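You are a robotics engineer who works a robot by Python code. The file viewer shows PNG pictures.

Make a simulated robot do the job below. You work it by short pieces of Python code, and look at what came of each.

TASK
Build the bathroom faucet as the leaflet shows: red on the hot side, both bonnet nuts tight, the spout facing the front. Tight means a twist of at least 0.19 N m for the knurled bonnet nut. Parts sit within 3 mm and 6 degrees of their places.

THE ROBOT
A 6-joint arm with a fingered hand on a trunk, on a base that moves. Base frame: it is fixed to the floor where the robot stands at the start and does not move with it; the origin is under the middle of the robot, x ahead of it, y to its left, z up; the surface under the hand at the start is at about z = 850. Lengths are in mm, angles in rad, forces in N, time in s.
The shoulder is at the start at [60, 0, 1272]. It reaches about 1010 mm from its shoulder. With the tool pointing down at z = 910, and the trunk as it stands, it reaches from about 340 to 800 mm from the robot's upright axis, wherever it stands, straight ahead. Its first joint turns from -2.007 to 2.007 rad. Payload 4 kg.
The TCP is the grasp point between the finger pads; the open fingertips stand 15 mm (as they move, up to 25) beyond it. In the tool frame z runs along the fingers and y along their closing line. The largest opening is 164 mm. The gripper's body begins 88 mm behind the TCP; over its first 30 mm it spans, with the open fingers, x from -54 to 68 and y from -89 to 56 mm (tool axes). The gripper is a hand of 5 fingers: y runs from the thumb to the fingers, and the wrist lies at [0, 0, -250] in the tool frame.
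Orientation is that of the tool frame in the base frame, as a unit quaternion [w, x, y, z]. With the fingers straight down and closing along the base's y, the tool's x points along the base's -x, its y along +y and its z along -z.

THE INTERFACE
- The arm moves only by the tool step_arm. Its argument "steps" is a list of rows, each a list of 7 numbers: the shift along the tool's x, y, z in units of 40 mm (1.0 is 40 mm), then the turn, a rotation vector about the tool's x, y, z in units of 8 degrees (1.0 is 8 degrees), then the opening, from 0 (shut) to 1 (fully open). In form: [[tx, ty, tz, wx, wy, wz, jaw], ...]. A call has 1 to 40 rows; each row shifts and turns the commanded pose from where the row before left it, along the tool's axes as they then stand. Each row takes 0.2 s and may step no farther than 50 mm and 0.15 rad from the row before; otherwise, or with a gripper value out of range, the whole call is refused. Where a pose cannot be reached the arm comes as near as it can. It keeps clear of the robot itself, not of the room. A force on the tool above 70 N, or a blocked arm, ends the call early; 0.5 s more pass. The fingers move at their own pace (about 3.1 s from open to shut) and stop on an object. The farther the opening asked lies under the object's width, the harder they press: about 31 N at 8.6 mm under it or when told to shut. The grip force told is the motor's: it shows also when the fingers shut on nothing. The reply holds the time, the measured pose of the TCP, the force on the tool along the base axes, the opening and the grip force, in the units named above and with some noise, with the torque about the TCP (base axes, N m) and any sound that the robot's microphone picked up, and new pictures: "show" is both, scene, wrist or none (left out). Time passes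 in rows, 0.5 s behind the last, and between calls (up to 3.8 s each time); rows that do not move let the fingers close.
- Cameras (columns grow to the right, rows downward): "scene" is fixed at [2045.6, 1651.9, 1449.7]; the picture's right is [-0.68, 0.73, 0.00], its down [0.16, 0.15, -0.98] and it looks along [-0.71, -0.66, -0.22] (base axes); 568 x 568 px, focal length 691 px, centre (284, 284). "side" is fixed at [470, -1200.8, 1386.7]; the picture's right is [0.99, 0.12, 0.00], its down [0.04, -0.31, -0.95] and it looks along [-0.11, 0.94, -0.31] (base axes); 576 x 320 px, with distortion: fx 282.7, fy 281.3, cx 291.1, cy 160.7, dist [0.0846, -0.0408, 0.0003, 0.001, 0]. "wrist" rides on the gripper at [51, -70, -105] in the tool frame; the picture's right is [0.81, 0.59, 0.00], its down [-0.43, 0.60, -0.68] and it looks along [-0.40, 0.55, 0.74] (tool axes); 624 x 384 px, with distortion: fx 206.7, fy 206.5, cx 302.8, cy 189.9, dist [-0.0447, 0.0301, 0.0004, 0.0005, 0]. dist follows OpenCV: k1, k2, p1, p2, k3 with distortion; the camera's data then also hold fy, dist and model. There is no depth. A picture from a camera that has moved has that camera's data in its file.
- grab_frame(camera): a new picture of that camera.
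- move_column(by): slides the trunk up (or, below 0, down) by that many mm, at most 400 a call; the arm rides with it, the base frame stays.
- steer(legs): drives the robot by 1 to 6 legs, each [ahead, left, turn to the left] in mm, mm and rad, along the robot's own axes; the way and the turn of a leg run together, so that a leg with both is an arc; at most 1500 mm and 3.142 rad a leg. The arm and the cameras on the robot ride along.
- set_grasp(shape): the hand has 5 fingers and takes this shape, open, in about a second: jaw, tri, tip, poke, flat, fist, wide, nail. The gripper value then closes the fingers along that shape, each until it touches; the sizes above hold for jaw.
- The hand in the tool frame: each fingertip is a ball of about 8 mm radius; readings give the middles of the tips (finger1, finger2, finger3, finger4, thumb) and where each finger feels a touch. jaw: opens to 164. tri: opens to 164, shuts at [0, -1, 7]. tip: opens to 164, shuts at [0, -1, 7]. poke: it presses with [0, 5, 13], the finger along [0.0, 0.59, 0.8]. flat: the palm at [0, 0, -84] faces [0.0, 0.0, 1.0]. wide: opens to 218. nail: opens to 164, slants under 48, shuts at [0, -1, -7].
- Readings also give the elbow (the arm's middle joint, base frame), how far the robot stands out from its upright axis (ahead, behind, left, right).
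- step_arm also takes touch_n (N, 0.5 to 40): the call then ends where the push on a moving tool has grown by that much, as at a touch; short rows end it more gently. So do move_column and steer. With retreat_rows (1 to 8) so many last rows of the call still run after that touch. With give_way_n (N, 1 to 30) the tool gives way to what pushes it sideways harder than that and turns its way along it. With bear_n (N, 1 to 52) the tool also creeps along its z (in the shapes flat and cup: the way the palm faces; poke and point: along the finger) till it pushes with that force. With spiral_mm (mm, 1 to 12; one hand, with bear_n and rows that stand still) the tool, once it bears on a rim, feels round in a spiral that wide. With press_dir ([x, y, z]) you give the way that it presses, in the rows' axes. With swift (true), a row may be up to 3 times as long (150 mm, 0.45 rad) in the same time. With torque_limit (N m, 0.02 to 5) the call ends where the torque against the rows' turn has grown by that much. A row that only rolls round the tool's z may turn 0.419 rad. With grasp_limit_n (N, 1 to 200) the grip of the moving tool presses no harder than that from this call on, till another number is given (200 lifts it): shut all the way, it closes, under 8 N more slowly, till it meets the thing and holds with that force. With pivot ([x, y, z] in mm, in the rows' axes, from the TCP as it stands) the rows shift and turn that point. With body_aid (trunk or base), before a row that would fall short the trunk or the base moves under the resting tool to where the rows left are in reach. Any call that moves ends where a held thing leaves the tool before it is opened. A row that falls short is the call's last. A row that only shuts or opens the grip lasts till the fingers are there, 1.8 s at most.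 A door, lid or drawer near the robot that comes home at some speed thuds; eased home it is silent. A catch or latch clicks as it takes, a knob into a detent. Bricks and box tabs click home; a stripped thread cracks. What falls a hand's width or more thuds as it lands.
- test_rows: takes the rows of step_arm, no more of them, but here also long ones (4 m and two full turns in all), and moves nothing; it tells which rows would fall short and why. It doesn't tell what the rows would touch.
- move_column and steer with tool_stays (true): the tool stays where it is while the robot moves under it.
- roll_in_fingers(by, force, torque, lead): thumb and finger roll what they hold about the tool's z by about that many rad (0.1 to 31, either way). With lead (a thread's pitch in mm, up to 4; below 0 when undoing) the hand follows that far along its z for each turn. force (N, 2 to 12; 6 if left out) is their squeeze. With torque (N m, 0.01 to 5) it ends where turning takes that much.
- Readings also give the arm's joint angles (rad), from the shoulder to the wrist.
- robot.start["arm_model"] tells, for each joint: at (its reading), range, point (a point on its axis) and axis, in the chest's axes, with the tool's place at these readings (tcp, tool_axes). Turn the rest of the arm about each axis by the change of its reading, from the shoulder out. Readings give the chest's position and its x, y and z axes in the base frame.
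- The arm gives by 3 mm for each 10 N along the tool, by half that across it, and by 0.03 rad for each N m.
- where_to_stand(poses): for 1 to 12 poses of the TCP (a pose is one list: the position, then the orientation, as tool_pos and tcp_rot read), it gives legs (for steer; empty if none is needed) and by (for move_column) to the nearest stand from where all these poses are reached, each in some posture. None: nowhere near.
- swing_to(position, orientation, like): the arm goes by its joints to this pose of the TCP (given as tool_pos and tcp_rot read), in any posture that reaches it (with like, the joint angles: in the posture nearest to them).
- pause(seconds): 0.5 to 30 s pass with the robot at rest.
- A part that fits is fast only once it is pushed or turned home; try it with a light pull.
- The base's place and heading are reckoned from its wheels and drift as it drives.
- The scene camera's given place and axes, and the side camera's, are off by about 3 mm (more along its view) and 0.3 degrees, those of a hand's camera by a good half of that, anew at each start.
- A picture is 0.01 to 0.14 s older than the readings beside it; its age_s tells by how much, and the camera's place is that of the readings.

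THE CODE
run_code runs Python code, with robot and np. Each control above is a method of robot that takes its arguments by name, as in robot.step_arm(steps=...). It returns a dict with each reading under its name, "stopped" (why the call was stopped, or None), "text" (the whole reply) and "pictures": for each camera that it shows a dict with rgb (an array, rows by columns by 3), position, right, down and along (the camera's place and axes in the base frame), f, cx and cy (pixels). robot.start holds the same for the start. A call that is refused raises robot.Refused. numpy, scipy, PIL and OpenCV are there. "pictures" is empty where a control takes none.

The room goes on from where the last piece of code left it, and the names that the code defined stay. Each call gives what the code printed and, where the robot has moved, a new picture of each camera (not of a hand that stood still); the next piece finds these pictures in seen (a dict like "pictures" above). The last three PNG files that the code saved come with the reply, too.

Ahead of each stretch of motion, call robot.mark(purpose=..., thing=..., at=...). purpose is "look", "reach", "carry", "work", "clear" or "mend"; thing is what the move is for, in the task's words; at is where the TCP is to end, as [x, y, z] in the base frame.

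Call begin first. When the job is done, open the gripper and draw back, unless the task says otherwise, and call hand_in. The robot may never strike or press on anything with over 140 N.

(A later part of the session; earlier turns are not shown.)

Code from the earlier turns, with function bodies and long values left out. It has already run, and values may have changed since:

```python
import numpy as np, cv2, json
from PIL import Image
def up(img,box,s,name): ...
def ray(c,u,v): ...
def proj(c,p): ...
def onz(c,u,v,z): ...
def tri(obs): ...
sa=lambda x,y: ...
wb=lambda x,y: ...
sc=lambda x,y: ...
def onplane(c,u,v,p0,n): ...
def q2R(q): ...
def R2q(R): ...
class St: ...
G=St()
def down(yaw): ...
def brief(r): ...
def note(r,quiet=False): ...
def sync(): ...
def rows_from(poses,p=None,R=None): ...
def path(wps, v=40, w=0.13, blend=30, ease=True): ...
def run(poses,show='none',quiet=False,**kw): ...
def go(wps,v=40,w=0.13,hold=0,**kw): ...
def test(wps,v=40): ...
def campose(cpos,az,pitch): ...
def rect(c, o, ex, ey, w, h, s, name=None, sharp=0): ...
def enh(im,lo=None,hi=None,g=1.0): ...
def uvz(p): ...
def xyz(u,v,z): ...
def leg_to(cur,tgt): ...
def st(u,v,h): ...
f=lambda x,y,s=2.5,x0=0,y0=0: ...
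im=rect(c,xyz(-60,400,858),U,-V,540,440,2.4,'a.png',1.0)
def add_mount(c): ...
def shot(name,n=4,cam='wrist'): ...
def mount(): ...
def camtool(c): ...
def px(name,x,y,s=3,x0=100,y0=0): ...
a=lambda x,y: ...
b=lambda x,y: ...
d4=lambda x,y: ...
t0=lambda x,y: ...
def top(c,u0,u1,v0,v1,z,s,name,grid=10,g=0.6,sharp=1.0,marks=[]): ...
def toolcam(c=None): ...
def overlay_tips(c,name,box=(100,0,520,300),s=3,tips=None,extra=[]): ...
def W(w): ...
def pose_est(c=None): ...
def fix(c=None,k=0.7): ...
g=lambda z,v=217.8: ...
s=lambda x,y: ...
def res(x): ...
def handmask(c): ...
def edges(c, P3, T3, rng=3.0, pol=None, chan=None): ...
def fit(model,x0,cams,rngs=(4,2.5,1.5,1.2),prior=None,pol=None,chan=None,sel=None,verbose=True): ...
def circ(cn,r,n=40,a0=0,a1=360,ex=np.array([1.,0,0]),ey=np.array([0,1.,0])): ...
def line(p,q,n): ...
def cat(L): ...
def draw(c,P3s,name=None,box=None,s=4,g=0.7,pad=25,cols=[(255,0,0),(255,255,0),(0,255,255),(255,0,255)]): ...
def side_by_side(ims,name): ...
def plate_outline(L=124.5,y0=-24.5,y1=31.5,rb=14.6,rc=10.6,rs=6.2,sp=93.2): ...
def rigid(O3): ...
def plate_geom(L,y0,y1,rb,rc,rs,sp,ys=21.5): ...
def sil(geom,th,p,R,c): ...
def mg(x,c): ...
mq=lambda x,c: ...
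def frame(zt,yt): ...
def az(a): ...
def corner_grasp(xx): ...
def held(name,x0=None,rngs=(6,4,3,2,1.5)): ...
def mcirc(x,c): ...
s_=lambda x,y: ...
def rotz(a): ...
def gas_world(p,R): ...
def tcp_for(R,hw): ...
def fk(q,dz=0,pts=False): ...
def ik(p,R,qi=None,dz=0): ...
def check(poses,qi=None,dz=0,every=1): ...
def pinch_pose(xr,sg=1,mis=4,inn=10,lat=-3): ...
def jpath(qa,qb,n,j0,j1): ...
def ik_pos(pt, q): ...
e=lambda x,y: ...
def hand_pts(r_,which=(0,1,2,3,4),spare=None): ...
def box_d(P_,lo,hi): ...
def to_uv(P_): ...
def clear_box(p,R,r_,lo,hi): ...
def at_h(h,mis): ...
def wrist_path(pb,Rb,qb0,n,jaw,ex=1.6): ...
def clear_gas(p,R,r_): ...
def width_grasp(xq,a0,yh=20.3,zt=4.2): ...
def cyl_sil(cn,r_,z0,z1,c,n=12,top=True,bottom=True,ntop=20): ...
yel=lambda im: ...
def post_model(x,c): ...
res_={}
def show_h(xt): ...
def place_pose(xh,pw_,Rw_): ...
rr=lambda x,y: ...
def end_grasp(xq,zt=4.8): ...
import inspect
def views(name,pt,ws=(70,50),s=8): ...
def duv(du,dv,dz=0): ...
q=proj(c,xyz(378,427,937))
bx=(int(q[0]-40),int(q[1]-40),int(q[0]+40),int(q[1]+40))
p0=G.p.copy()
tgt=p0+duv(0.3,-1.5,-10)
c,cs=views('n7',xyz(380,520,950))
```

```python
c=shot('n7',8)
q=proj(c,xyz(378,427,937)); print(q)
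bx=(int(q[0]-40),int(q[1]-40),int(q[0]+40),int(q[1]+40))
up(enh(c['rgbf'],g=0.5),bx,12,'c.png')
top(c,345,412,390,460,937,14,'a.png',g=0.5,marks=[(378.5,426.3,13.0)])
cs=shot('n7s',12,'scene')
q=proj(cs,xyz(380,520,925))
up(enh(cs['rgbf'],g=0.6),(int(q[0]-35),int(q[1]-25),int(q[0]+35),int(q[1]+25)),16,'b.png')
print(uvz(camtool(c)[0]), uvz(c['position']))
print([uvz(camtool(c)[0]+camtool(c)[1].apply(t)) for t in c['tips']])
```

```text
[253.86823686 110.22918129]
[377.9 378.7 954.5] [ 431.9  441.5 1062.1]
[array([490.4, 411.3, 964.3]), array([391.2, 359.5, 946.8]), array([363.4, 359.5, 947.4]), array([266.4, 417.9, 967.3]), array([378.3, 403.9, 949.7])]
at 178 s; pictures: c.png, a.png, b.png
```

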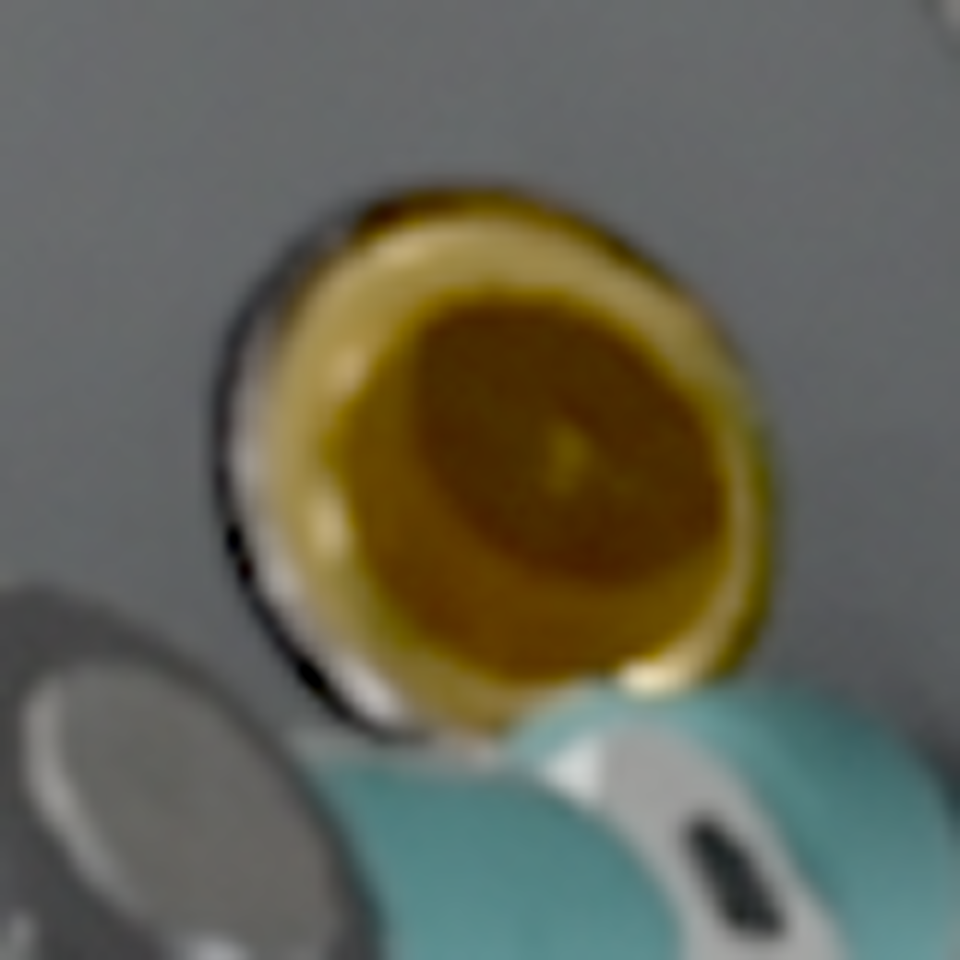

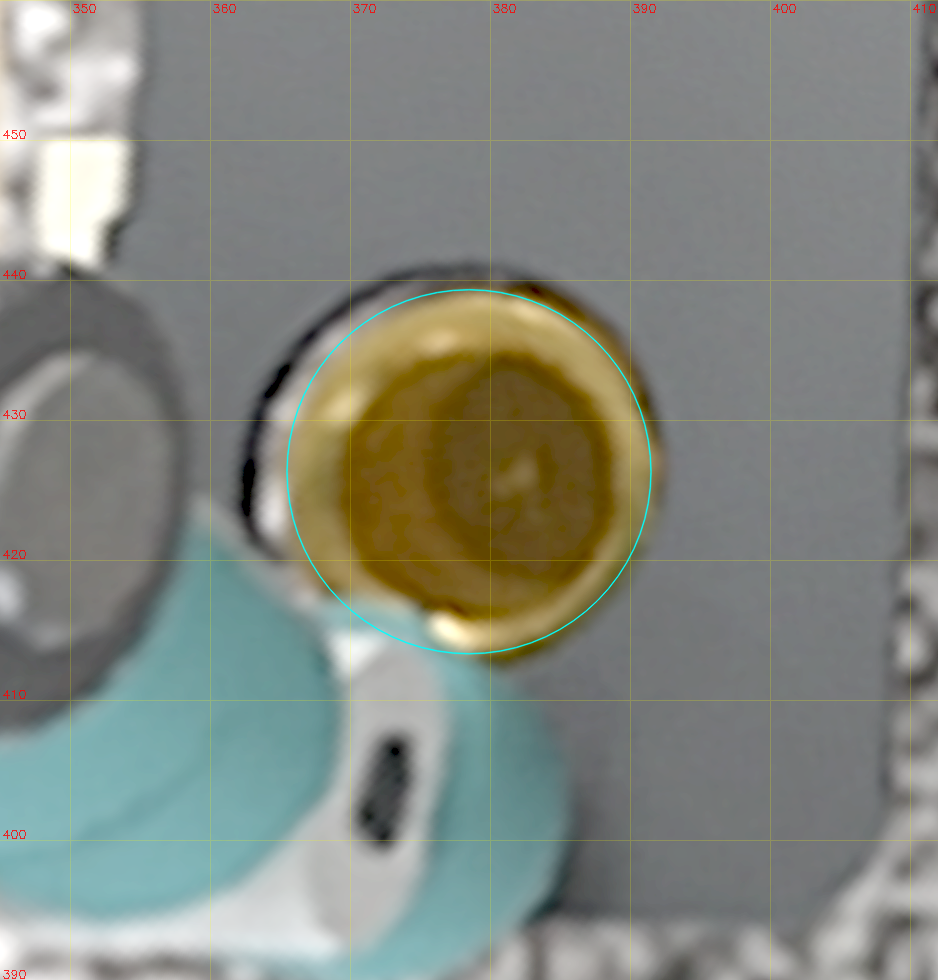

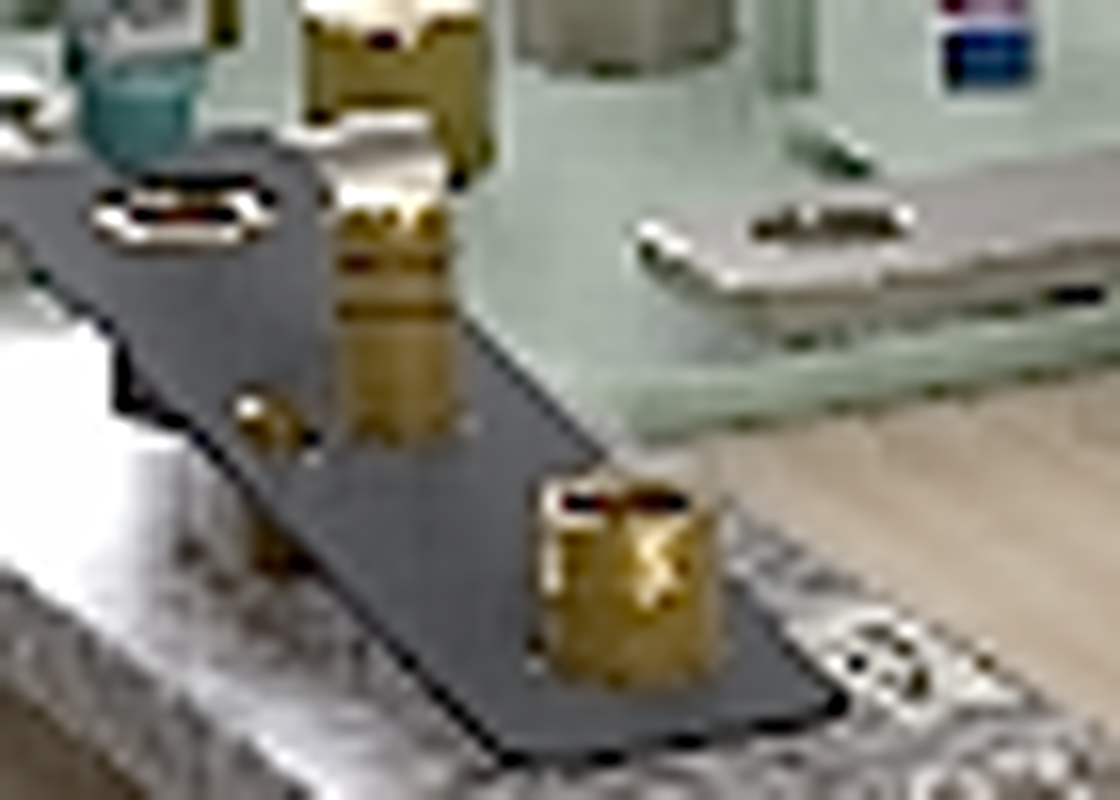

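```python
G.p=xyz(378,379,954.5)
p0=G.p.copy()
tgt=p0+duv(0,-1.5,-9)
robot.mark(purpose='work',thing='gasket',at=[float(x) for x in tgt])
r=go([(tgt,G.R,G.j,2.5)],hold=2)
c,cs=views('n8',xyz(380,520,950))
print(uvz(camtool(c)[0]),uvz(G.p))
```

```text
{'t': 180.0, 'stopped': None, 'tool_pos': [923.5, 118.2, 945.1], 'wrist_force': [0.7, 0.1, 0.6], 'wrist_torque': [0.0, -0.02, 0.03], 'grip_width': 33.1, 'finger_force': 0.0}
   yaw/tilt [163.8  -0.2  -2.5] joints [0.431, 0.368, 0.0, 2.25, -0.075, 0.501, -1.934]
    mean force : [0.19, 0.18, 0.24]
    joints allow a turn about the tool's z of : [4.887, -1.047]
[379.7 376.  943.8] [378.  377.5 945.5]
at 180 s; pictures: scene, wrist, side, a.png, b.png
```

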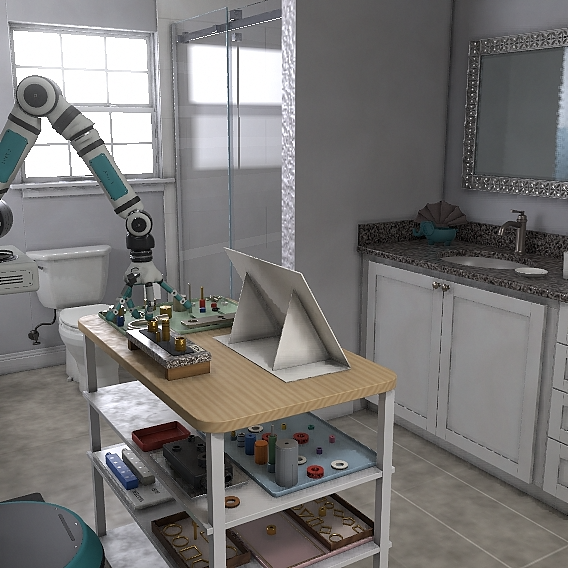

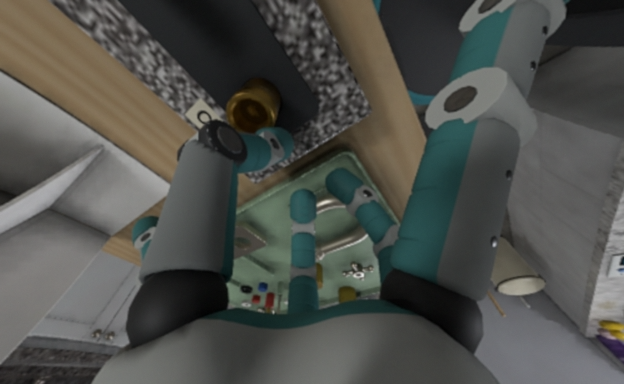

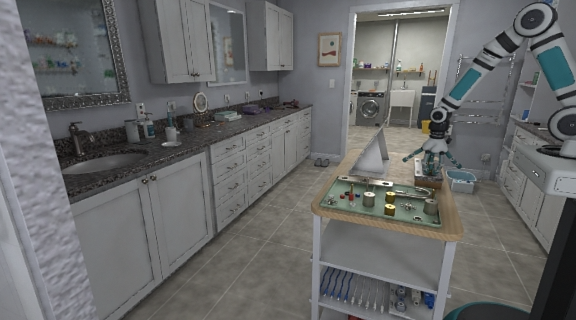

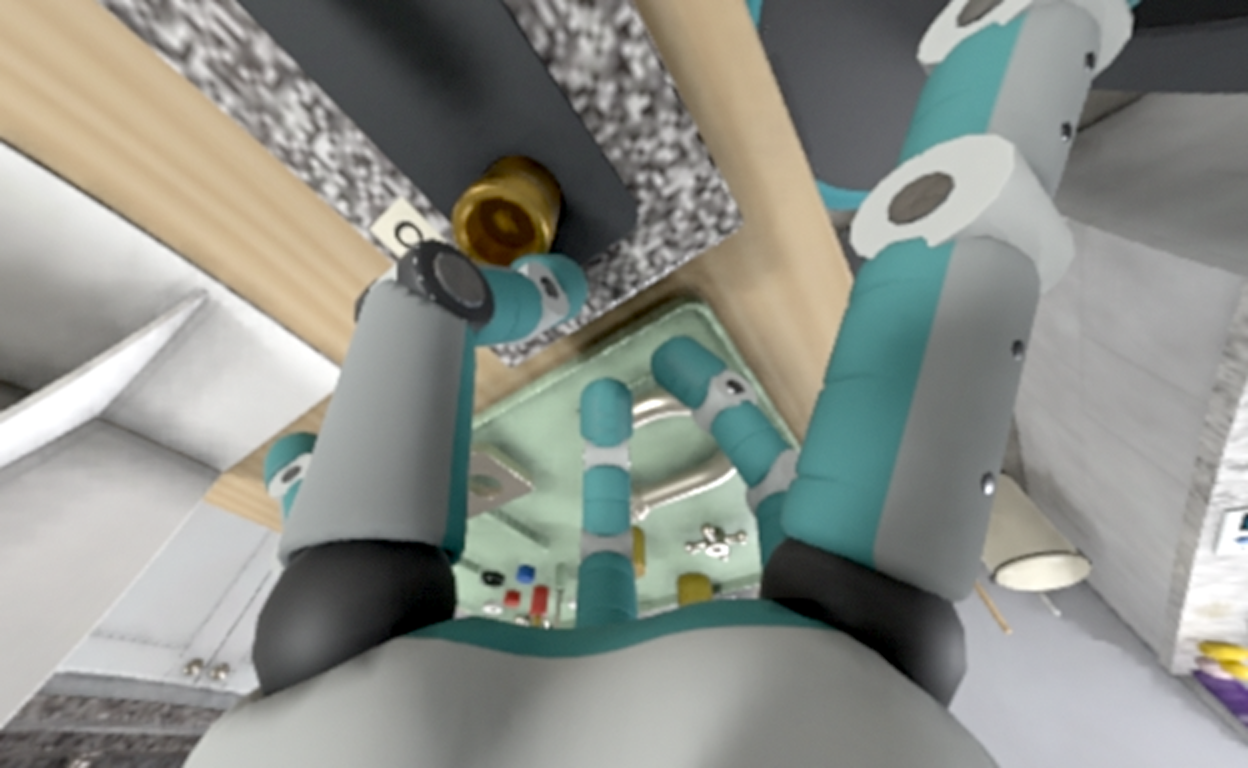

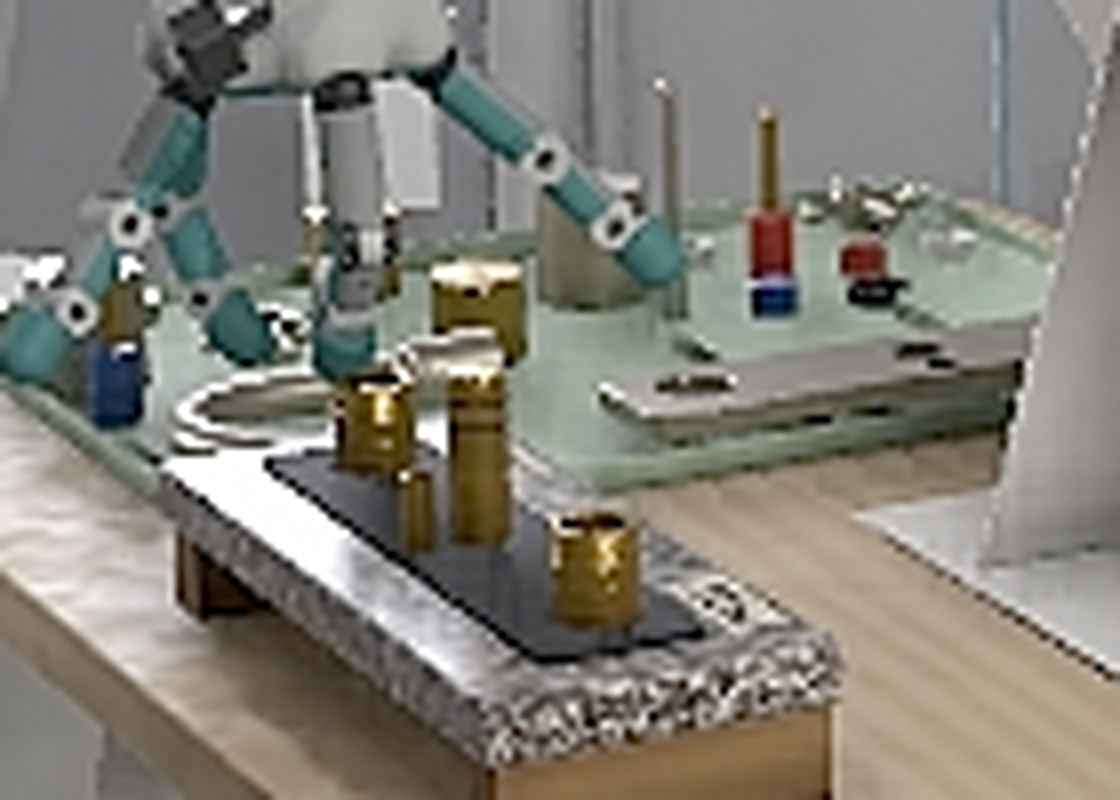

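```python
for i,l in enumerate(G.log):
    if 'fingertips' in l:
        ft=np.array(l['fingertips']).round(0).astype(int).tolist()
        tc=''.join('x' if t is not None else '-' for t in (l.get('touch') or [None]*5))
        print(i,l['t'],l.get('shape'),'w',l['grip_width'],'F',l['finger_force'],tc,ft,uvz(np.array(l['tool_pos'])).round(0),l['wrist_force'])
```

```text
nail w 62.4 F 0.0 ----- [[112, -36, -11], [25, 36, 3], [-26, 35, 5], [-112, -35, -10], [0, -42, 5]] [101. 212. 898.] [0.1, -0.3, -0.2]
18 48.5 tri w 152.9 F 0.1 ----- [[113, -36, -11], [52, 72, 6], [-53, 71, 7], [-112, -35, -10], [0, -90, 7]] [101. 213. 898.] [0.8, 0.4, 0.4]
19 49.6 tri w 136.3 F 0.1 ----- [[113, -36, -11], [42, 58, 7], [-42, 58, 7], [-112, -35, -10], [0, -73, 7]] [ 98. 218. 898.] [0.5, 0.0, -0.1]
20 51.7 tri w 64.9 F 0.1 ----- [[112, -36, -10], [24, 32, 7], [-25, 33, 8], [-112, -35, -10], [1, -41, 8]] [ 97. 217. 891.] [0.8, 0.6, 0.2]
21 54.4 tri w 66.4 F 0.0 ----- [[109, -35, -8], [24, 34, 7], [-24, 33, 7], [-112, -37, -11], [0, -42, 8]] [ 98. 215. 873.] [0.3, -0.5, 0.6]
22 55.9 tri w 60.5 F 5.4 xxxxx [[102, -33, -2], [24, 32, 6], [-22, 32, 6], [-99, -33, -1], [0, -38, 7]] [ 97. 215. 874.] [0.0, -0.1, 1.2]
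23 57.2 tri w 46.2 F 2.0 ----- [[112, -36, -10], [20, 26, 7], [-18, 25, 6], [-111, -36, -10], [0, -30, 6]] [ 97. 217. 888.] [0.7, 0.7, 0.0]
24 58.2 tri w 65.0 F 0.1 ----- [[111, -36, -8], [24, 33, 7], [-24, 32, 8], [-113, -36, -11], [0, -41, 7]] [ 97. 218. 890.] [0.7, 0.0, 0.5]
25 60.3 tri w 68.5 F 0.1 ----x [[114, -36, -11], [25, 34, 6], [-24, 34, 6], [-113, -37, -11], [0, -43, 7]] [ 97. 218. 876.] [-0.2, -1.4, 1.2]
26 61.2 tri w 68.9 F 0.0 ----- [[114, -36, -11], [25, 34, 6], [-24, 34, 6], [-113, -37, -11], [1, -42, 7]] [ 97. 213. 871.] [0.9, 1.0, -0.4]
27 62.8 tri w 60.9 F 10.3 xxxxx [[104, -32, -3], [21, 32, 6], [-22, 29, 7], [-104, -35, -3], [0, -39, 7]] [ 97. 213. 872.] [0.2, 0.0, 2.4]
28 64.9 tri w 65.7 F 0.2 x--x- [[104, -32, -3], [22, 33, 6], [-24, 32, 6], [-103, -34, -2], [0, -40, 6]] [ 96. 213. 872.] [-0.5, 0.2, 3.0]
29 65.8 tri w 61.7 F 10.4 xxxxx [[107, -35, -5], [20, 30, 6], [-20, 30, 6], [-108, -35, -7], [0, -40, 6]] [ 97. 213. 869.] [0.5, 0.4, 1.3]
30 66.7 tri w 61.0 F 9.5 xxxxx [[102, -34, -2], [20, 30, 6], [-20, 30, 6], [-103, -33, -2], [0, -40, 6]] [ 97. 213. 874.] [0.2, -0.8, -1.1]
31 67.7 tri w 61.3 F 10.1 xxxxx [[102, -34, -2], [20, 30, 6], [-21, 29, 5], [-103, -34, -2], [0, -40, 7]] [ 97. 214. 875.] [0.0, -0.5, -1.3]
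32 71.2 tri w 43.1 F 5.5 ----- [[110, -35, -8], [17, 22, 7], [-17, 23, 7], [-110, -37, -8], [0, -30, 6]] [ 313.  315. 1018.] [-1.3, 0.2, 0.2]
33 73.3 tri w 36.5 F 0.2 ----- [[112, -36, -11], [15, 20, 7], [-14, 21, 7], [-112, -37, -12], [0, -26, 6]] [249. 351. 966.] [-0.3, 0.0, -0.2]
34 74.9 tri w 36.3 F 0.1 ----- [[112, -36, -11], [15, 20, 7], [-14, 21, 7], [-112, -37, -12], [0, -26, 6]] [206. 383. 895.] [-0.1, -1.0, 0.2]
35 76.0 tri w 36.3 F 0.0 ----- [[112, -36, -11], [15, 20, 7], [-14, 21, 7], [-112, -37, -12], [0, -26, 6]] [201. 379. 878.] [-0.6, -0.3, -0.3]
36 77.7 tri w 20.4 F 13.7 -xx-x [[100, -33, -1], [10, 13, 6], [-9, 13, 6], [-99, -32, 0], [0, -16, 5]] [201. 379. 878.] [-0.6, 1.2, -0.7]
37 79.1 tri w 20.4 F 13.6 -xx-x [[88, -29, 5], [10, 13, 6], [-9, 13, 6], [-90, -29, 5], [0, -16, 5]] [202. 380. 893.] [1.1, 0.0, -0.7]
38 80.2 tri w 20.5 F 13.9 -xx-x [[88, -29, 5], [10, 13, 6], [-9, 13, 6], [-90, -29, 5], [0, -16, 5]] [202. 379. 913.] [-0.9, -1.1, 0.3]
39 81.2 tri w 20.3 F 14.3 -xx-x [[88, -29, 5], [10, 13, 6], [-10, 13, 6], [-90, -29, 5], [0, -16, 5]] [202. 379. 913.] [0.3, -0.5, -1.2]
40 86.1 tri w 21.2 F 20.1 -xx-x [[88, -29, 5], [10, 13, 6], [-9, 13, 5], [-90, -29, 5], [0, -16, 5]] [292. 700. 999.] [0.0, 0.7, -0.2]
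41 89.0 tri w 19.8 F 14.4 -xx-x [[88, -29, 5], [9, 14, 6], [-10, 15, 7], [-88, -29, 6], [0, -16, 5]] [316. 793. 884.] [0.1, -0.1, 0.8]
42 90.7 tri w 36.6 F 0.0 ----- [[107, -35, -6], [16, 22, 6], [-15, 21, 7], [-110, -36, -8], [0, -26, 6]] [316. 795. 880.] [0.3, -0.3, 0.2]
43 93.2 tri w 36.6 F 0.1 ----- [[107, -33, -4], [16, 22, 6], [-15, 21, 7], [-113, -37, -11], [0, -26, 6]] [ 398.  649. 1032.] [0.5, -0.1, -0.3]
44 94.1 jaw w 163.3 F 0.1 ----- [[84, -27, 8], [53, 73, 7], [-51, 73, 7], [-87, -29, 6], [0, -90, 7]] [ 398.  650. 1032.] [-0.2, 0.2, -0.1]
45 95.5 jaw w 163.6 F 0.1 ----- [[86, -28, 6], [53, 73, 7], [-54, 72, 6], [-86, -27, 7], [0, -90, 7]] [ 398.  649. 1102.] [0.6, 0.5, 0.8]
46 98.5 jaw w 33.8 F 0.0 ----- [[22, -8, 6], [14, 20, 6], [-15, 20, 6], [-24, -7, 6], [0, -25, 7]] [475. 602. 970.] [-0.1, -0.3, 0.5]
47 99.5 jaw w 33.9 F 0.1 ----- [[22, -8, 6], [14, 20, 6], [-15, 20, 6], [-24, -7, 6], [0, -25, 7]] [481. 598. 935.] [-0.2, -0.7, 0.2]
48 101.2 jaw w 33.9 F 0.0 ----- [[22, -8, 6], [14, 20, 6], [-15, 20, 6], [-24, -7, 6], [0, -25, 7]] [468. 618. 919.] [-0.1, 0.3, 0.0]
49 103.5 jaw w 4.4 F 30.9 -xx-- [[8, -1, 8], [6, 10, 3], [-7, 11, 4], [-8, -1, 7], [0, -4, 3]] [467. 618. 919.] [-0.7, 0.2, 0.0]
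50 105.6 jaw w 4.4 F 31.1 xxx-- [[8, -1, 8], [6, 12, 4], [-7, 11, 4], [-8, -1, 7], [0, -4, 3]] [462. 623. 977.] [0.2, 0.0, -0.6]
51 108.4 jaw w 4.4 F 31.0 -xx-- [[8, -1, 8], [6, 11, 4], [-7, 11, 4], [-8, -1, 7], [0, -4, 3]] [461. 624. 977.] [-0.6, -1.2, -0.3]
52 111.9 jaw w 4.3 F 30.5 -xx-- [[8, -1, 8], [6, 12, 5], [-5, 12, 5], [-8, -1, 7], [0, -4, 3]] [471. 618. 928.] [-0.5, 0.1, 1.2]
53 115.1 jaw w 32.3 F 0.0 ----- [[23, -8, 7], [14, 20, 8], [-14, 20, 7], [-23, -7, 6], [0, -24, 6]] [482. 598. 934.] [0.4, 0.6, 0.5]
54 119.1 jaw w 119.5 F 0.1 ----- [[66, -21, 7], [41, 56, 7], [-41, 56, 7], [-66, -21, 7], [-1, -71, 7]] [ 423.  706. 1020.] [-0.1, 0.3, -0.6]
55 121.9 jaw w 126.1 F 0.1 ----- [[68, -22, 6], [41, 58, 6], [-42, 58, 7], [-67, -21, 7], [0, -71, 8]] [419. 752. 908.] [0.1, 1.1, -0.8]
56 123.1 jaw w 126.1 F 0.1 ----- [[68, -22, 6], [41, 58, 6], [-42, 58, 7], [-67, -21, 7], [0, -71, 8]] [419. 746. 886.] [0.7, -1.2, 0.0]
57 128.2 jaw w 43.0 F 0.0 xxxx- [[23, -11, 8], [39, 59, 6], [-40, 60, 6], [-22, -11, 8], [0, -13, 7]] [419. 747. 886.] [0.5, 0.4, 0.1]
58 133.9 jaw w 39.4 F 11.9 xxxx- [[8, -2, 6], [38, 60, 5], [-40, 61, 7], [-7, -2, 6], [0, -8, 3]] [419. 746. 886.] [0.3, 0.7, 0.2]
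59 149.7 jaw w 4.5 F 0.0 -x--- [[9, 1, 12], [18, 25, 6], [-15, 21, 7], [-9, 2, 11], [0, -7, 8]] [408. 535. 971.] [-1.2, -3.4, 17.4]
60 152.6 jaw w 93.9 F 0.0 ----- [[52, -18, 7], [32, 43, 7], [-32, 43, 7], [-52, -17, 7], [0, -55, 7]] [ 369.  689. 1040.] [-0.1, -0.1, -0.4]
61 154.0 tri w 161.4 F 0.0 ----- [[109, -36, -8], [53, 72, 5], [-52, 72, 7], [-109, -36, -8], [0, -90, 7]] [ 369.  689. 1040.] [-0.6, -0.1, 0.1]
62 158.0 tri w 29.5 F 0.0 ----- [[110, -35, -7], [12, 18, 7], [-14, 18, 6], [-111, -36, -9], [0, -23, 6]] [300. 636. 941.] [0.0, 0.3, 0.2]
63 159.5 tri w 29.5 F 0.0 ----- [[110, -35, -7], [12, 18, 7], [-14, 18, 6], [-111, -36, -9], [0, -23, 6]] [301. 632. 923.] [0.0, -0.2, 0.6]
64 160.8 tri w 14.8 F 20.1 -xx-x [[106, -34, -4], [7, 12, 6], [-8, 12, 6], [-102, -34, -4], [0, -15, 6]] [301. 632. 923.] [0.7, 0.7, 0.0]
65 162.9 tri w 15.2 F 20.7 -xx-x [[89, -29, 5], [8, 9, 6], [-7, 10, 5], [-89, -29, 5], [0, -16, 7]] [302. 622. 984.] [0.1, -0.2, -0.8]
66 167.2 tri w 15.2 F 20.0 -xx-x [[89, -29, 5], [8, 9, 6], [-9, 10, 6], [-89, -29, 5], [0, -16, 6]] [376. 402. 986.] [0.5, -0.2, -0.6]
67 169.1 tri w 16.2 F 20.2 -xx-x [[89, -29, 5], [9, 11, 6], [-9, 10, 6], [-89, -29, 5], [0, -16, 6]] [377. 401. 964.] [-0.8, 0.0, -1.3]
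68 170.4 tri w 16.6 F 20.2 -xx-x [[89, -29, 5], [9, 11, 6], [-8, 11, 6], [-89, -29, 5], [0, -15, 4]] [377. 402. 952.] [-1.0, -1.7, -0.6]
69 172.3 tri w 32.1 F 0.1 ----- [[111, -36, -9], [14, 19, 7], [-14, 20, 6], [-112, -36, -10], [0, -25, 6]] [377. 401. 952.] [0.9, -0.9, 0.6]
70 174.0 tri w 34.6 F 0.0 ----x [[111, -36, -9], [14, 19, 7], [-14, 20, 6], [-113, -36, -10], [0, -27, 7]] [376. 393. 950.] [0.7, 2.4, -0.3]
71 175.3 tri w 32.9 F 0.1 ----- [[111, -36, -9], [14, 19, 7], [-14, 20, 6], [-113, -36, -10], [1, -24, 6]] [375. 382. 959.] [-0.1, 0.8, 0.3]
72 176.8 tri w 32.1 F 0.0 ----x [[111, -36, -9], [14, 19, 7], [-14, 20, 6], [-113, -36, -10], [1, -24, 6]] [378. 382. 955.] [0.4, -0.3, 1.9]
73 178.5 tri w 34.1 F 0.1 ----x [[111, -36, -9], [14, 19, 7], [-14, 20, 6], [-113, -36, -10], [0, -25, 6]] [379. 380. 955.] [-0.6, 0.7, 3.9]
74 180.0 tri w 33.1 F 0.0 ----- [[111, -36, -9], [14, 19, 7], [-14, 20, 6], [-113, -36, -10], [0, -24, 7]] [379. 378. 945.] [0.7, 0.1, 0.6]
at 180 s; pictures: none, as the robot has not moved
```

```python
G.p=xyz(378.5,377.2,944.8)
Rp=down(164.3)
robot.mark(purpose='reach',thing='deck plate',at=[float(x) for x in xyz(100,304,878)])
r=go([(xyz(360,366,962),down(164),W(33),20),(xyz(300,345,965),down(164),W(70),30),(xyz(150,308,950),Rp,W(104),40),(xyz(100,304,925),Rp,W(104),30)],grasp_limit_n=200)
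c,cs=views('p0',xyz(100,298,880))
top(c,-50,260,240,370,874,4,'c.png')
print(uvz(camtool(c)[0]),uvz(G.p))
```

```text
{'t': 182.7, 'stopped': None, 'tool_pos': [635.6, 116.8, 926.6], 'wrist_force': [0.2, 1.1, -0.9], 'wrist_torque': [0.02, -0.01, 0.01], 'grip_width': 102.9, 'finger_force': 0.1}
   yaw/tilt [ 1.638e+02 -1.000e-01  2.000e-01] joints [0.152, 0.913, 0.0, 1.318, 0.007, 0.908, -1.724]
    joints allow a turn about the tool's z of : [4.712, -1.222]
[ 99.7 304.2 926.4] [100. 304. 925.]
at 183 s; pictures: scene, wrist, side, a.png, b.png, c.png
```

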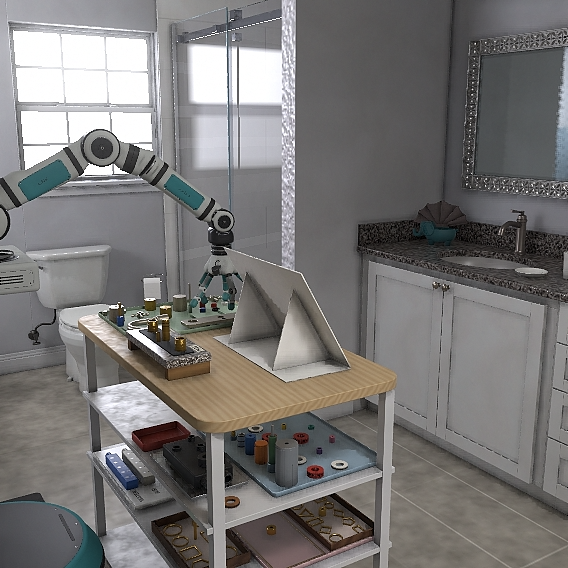

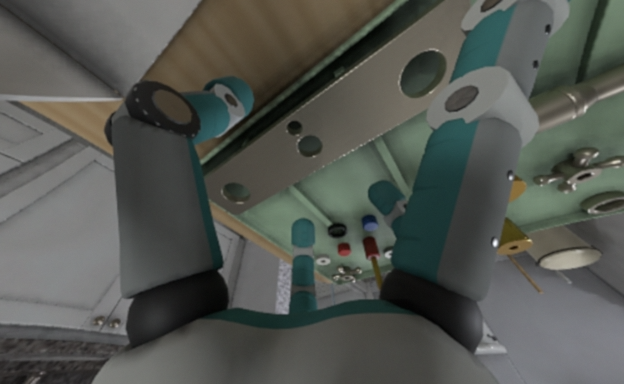

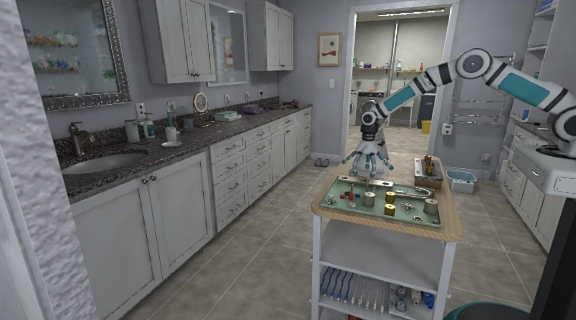

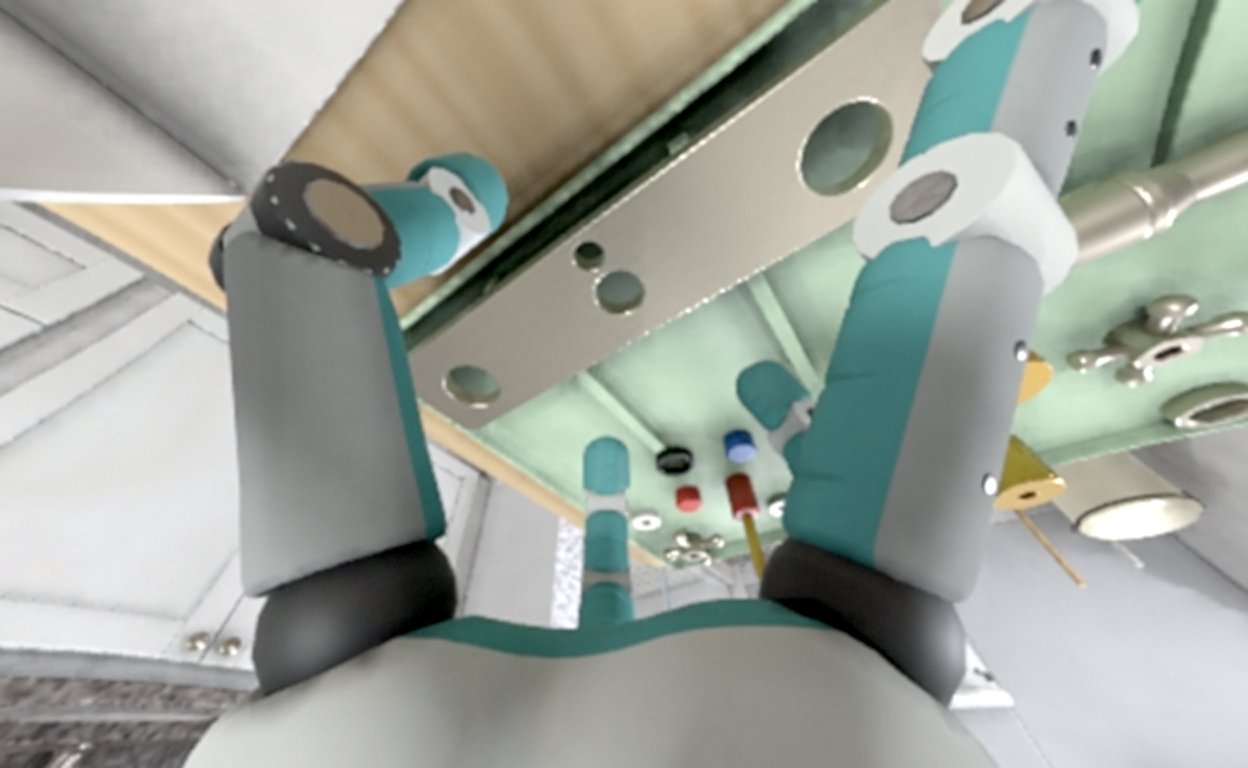

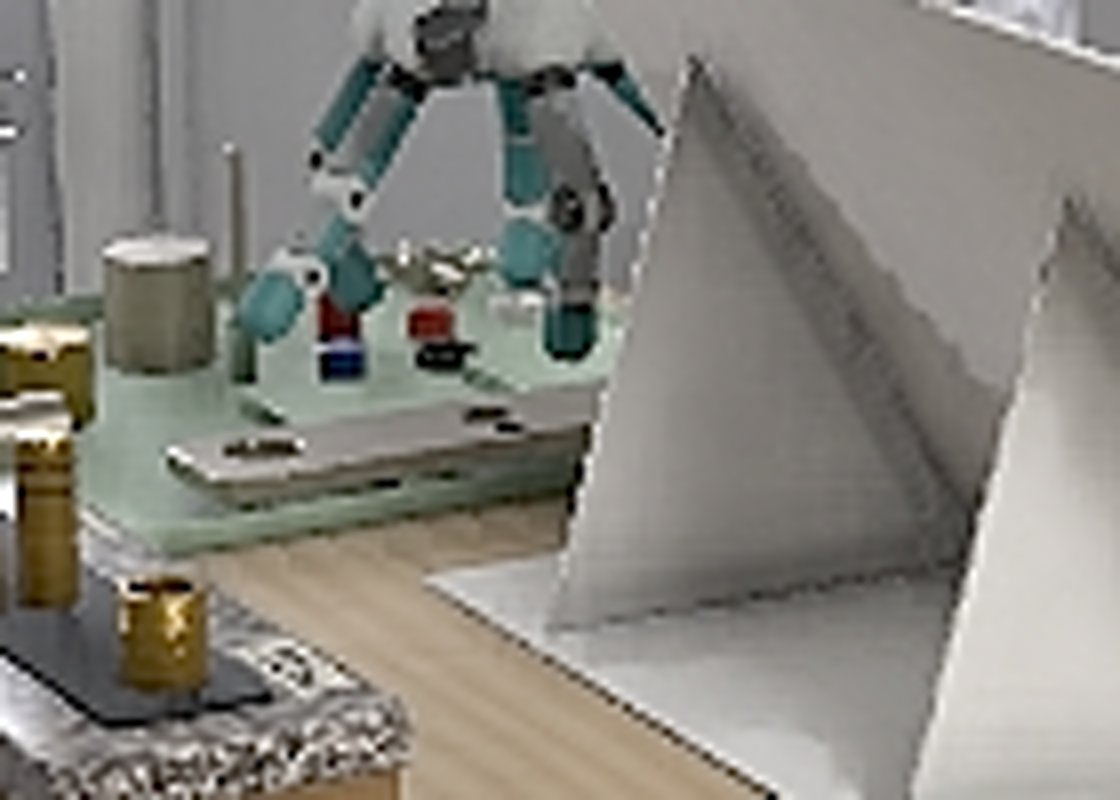

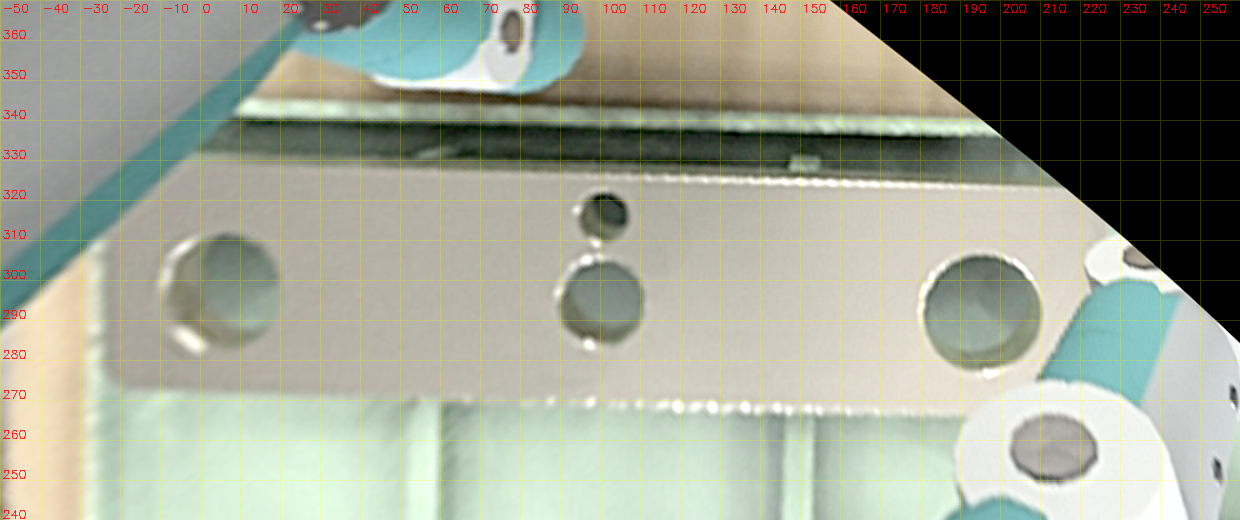

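```python
Rp=down(164.4)
tgt=xyz(100.4,302.3,876.8)
robot.mark(purpose='reach',thing='deck plate',at=[float(x) for x in tgt])
r=go([(xyz(100.4,302.3,892),Rp,W(104),14),(tgt,Rp,W(104),5)],touch_n=4)
if not r['stopped']:
    r=run([(tgt,Rp,0)]*3)
print(r['fingertips'],r['touch'])
c,cs=views('p1',xyz(100,298,880))
print(uvz(camtool(c)[0]),uvz(G.p))
```

```text
{'t': 185.2, 'stopped': None, 'tool_pos': [634.3, 114.1, 876.5], 'wrist_force': [1.0, -0.2, -0.4], 'wrist_torque': [-0.02, -0.02, 0.02], 'grip_width': 104.1, 'finger_force': 0.1}
   yaw/tilt [ 1.641e+02 -1.000e-01  2.000e-01] joints [0.148, 1.004, 0.0, 1.293, 0.005, 0.845, -1.726]
    joints allow a turn about the tool's z of : [4.712, -1.222]
{'t': 187.9, 'stopped': None, 'tool_pos': [633.9, 116.0, 876.8], 'wrist_force': [0.1, 0.8, 2.4], 'wrist_torque': [0.06, -0.07, 0.03], 'grip_width': 63.7, 'finger_force': 13.7}
   yaw/tilt [ 1.641e+02 -1.000e-01  1.000e-01] joints [0.148, 1.004, 0.0, 1.29, 0.002, 0.846, -1.723]
    mean force : [0.03, -0.08, 1.01]
    touch : [None, [22.7, 28.6, 6.7], [-22.5, 28.5, 6.7], None, [0.2, -32.1, 8.3]]
    joints allow a turn about the tool's z of : [4.712, -1.222]
[[103.7, -34.3, -3.8], [23.0, 33.9, 6.0], [-23.0, 33.8, 5.7], [-104.3, -33.9, -4.3], [-0.2, -34.2, 6.4]] [None, [22.7, 28.6, 6.7], [-22.5, 28.5, 6.7], None, [0.2, -32.1, 8.3]]
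[ 99.4 303.2 876.5] [100.4 302.3 876.8]
at 188 s; pictures: scene, wrist, side, a.png, b.png
```

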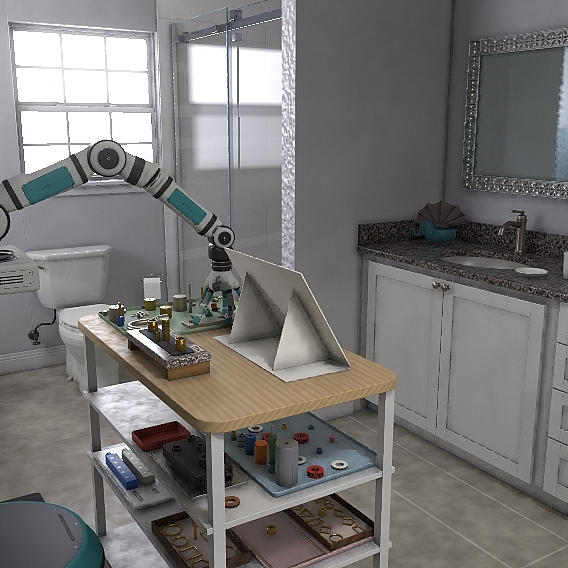

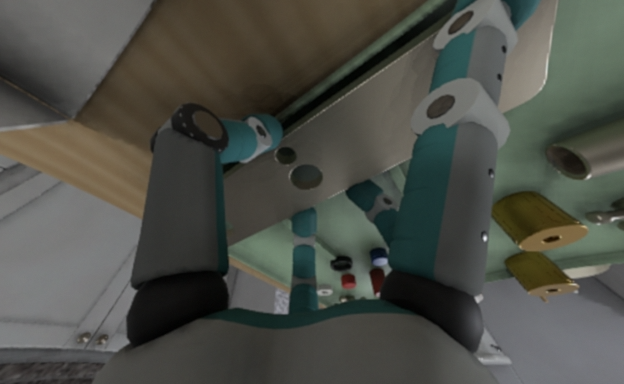

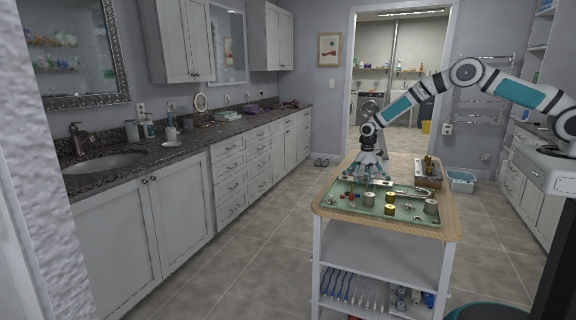

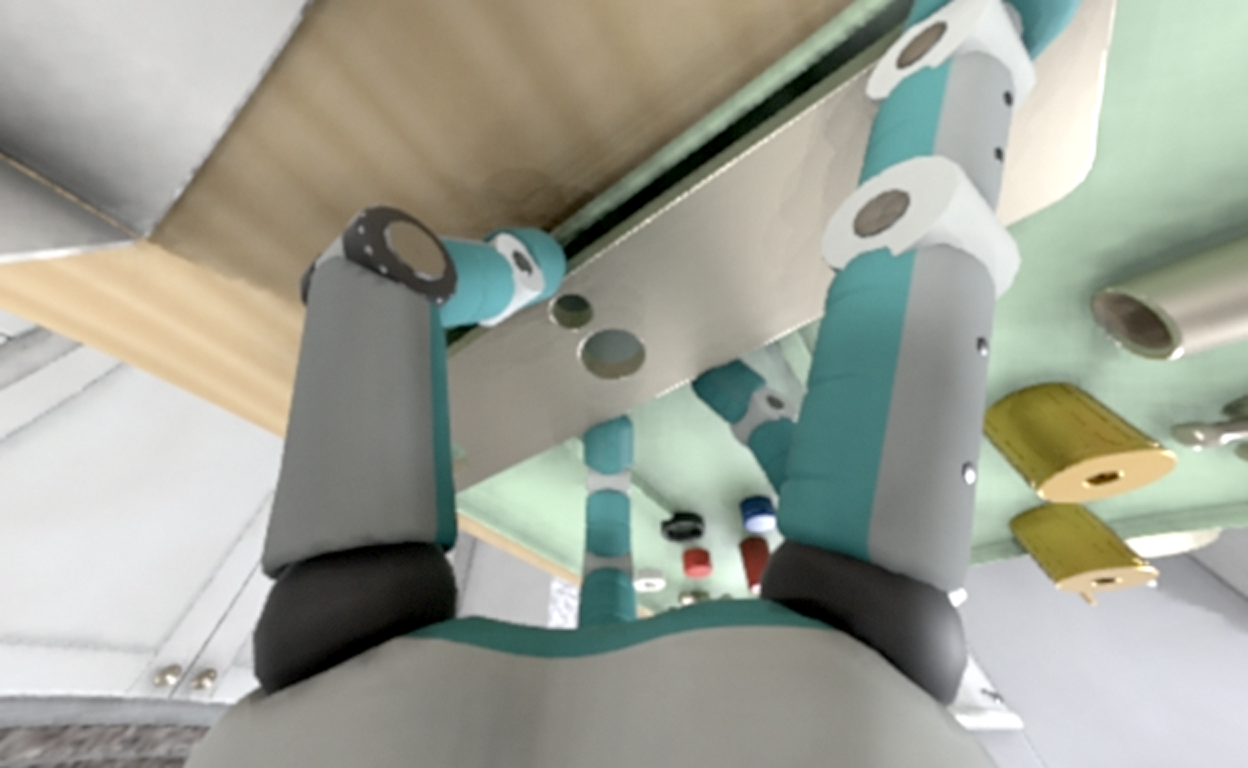

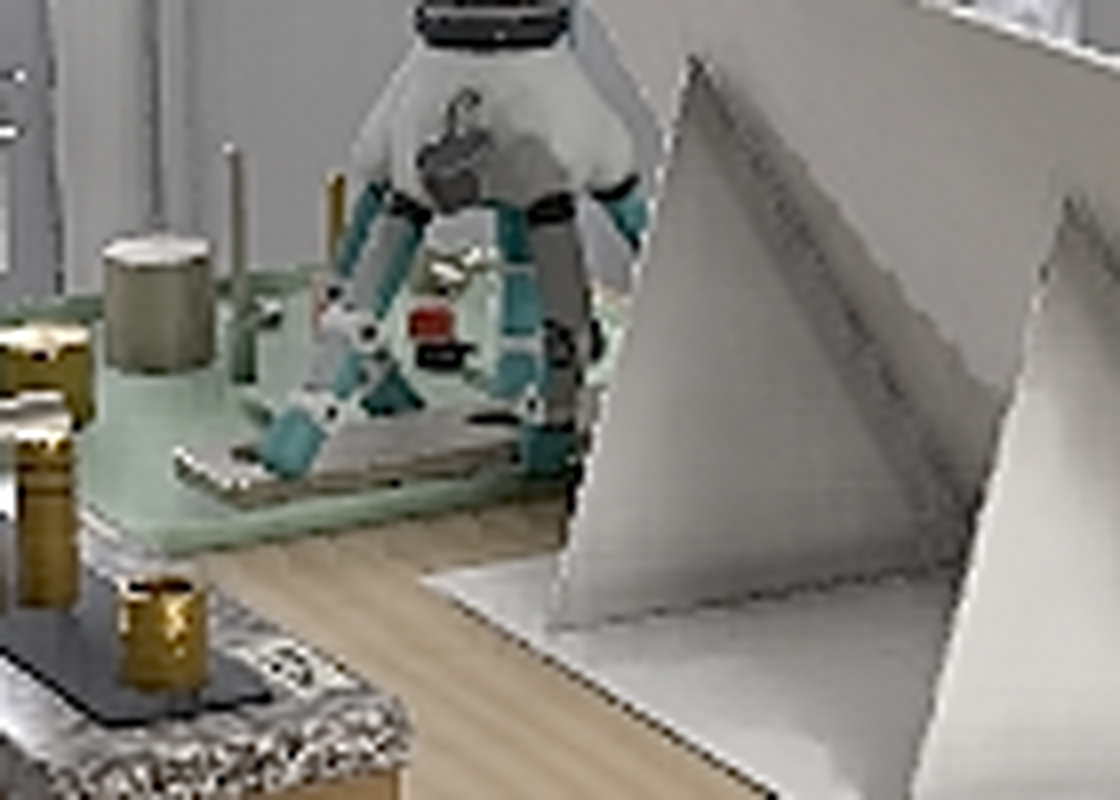

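```python
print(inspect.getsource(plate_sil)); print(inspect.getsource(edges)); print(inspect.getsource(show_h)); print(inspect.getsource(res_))
r=robot.pause(seconds=0.5) if False else None
c=shot('p1',6)
ct=toolcam(c)
im=rect(ct,np.array([-135,-50,2.]),np.array([1.,0,0]),np.array([0,1.,0]),270,100,4.5,None,1.0)
Image.fromarray(enh(im,g=0.7)).save('a.png')
print(G.last['fingertips'])
```

```text
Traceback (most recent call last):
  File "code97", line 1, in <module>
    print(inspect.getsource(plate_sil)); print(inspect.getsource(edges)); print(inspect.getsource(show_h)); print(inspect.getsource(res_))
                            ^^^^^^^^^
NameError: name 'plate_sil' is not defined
at 188 s; pictures: none, as the robot has not moved
```

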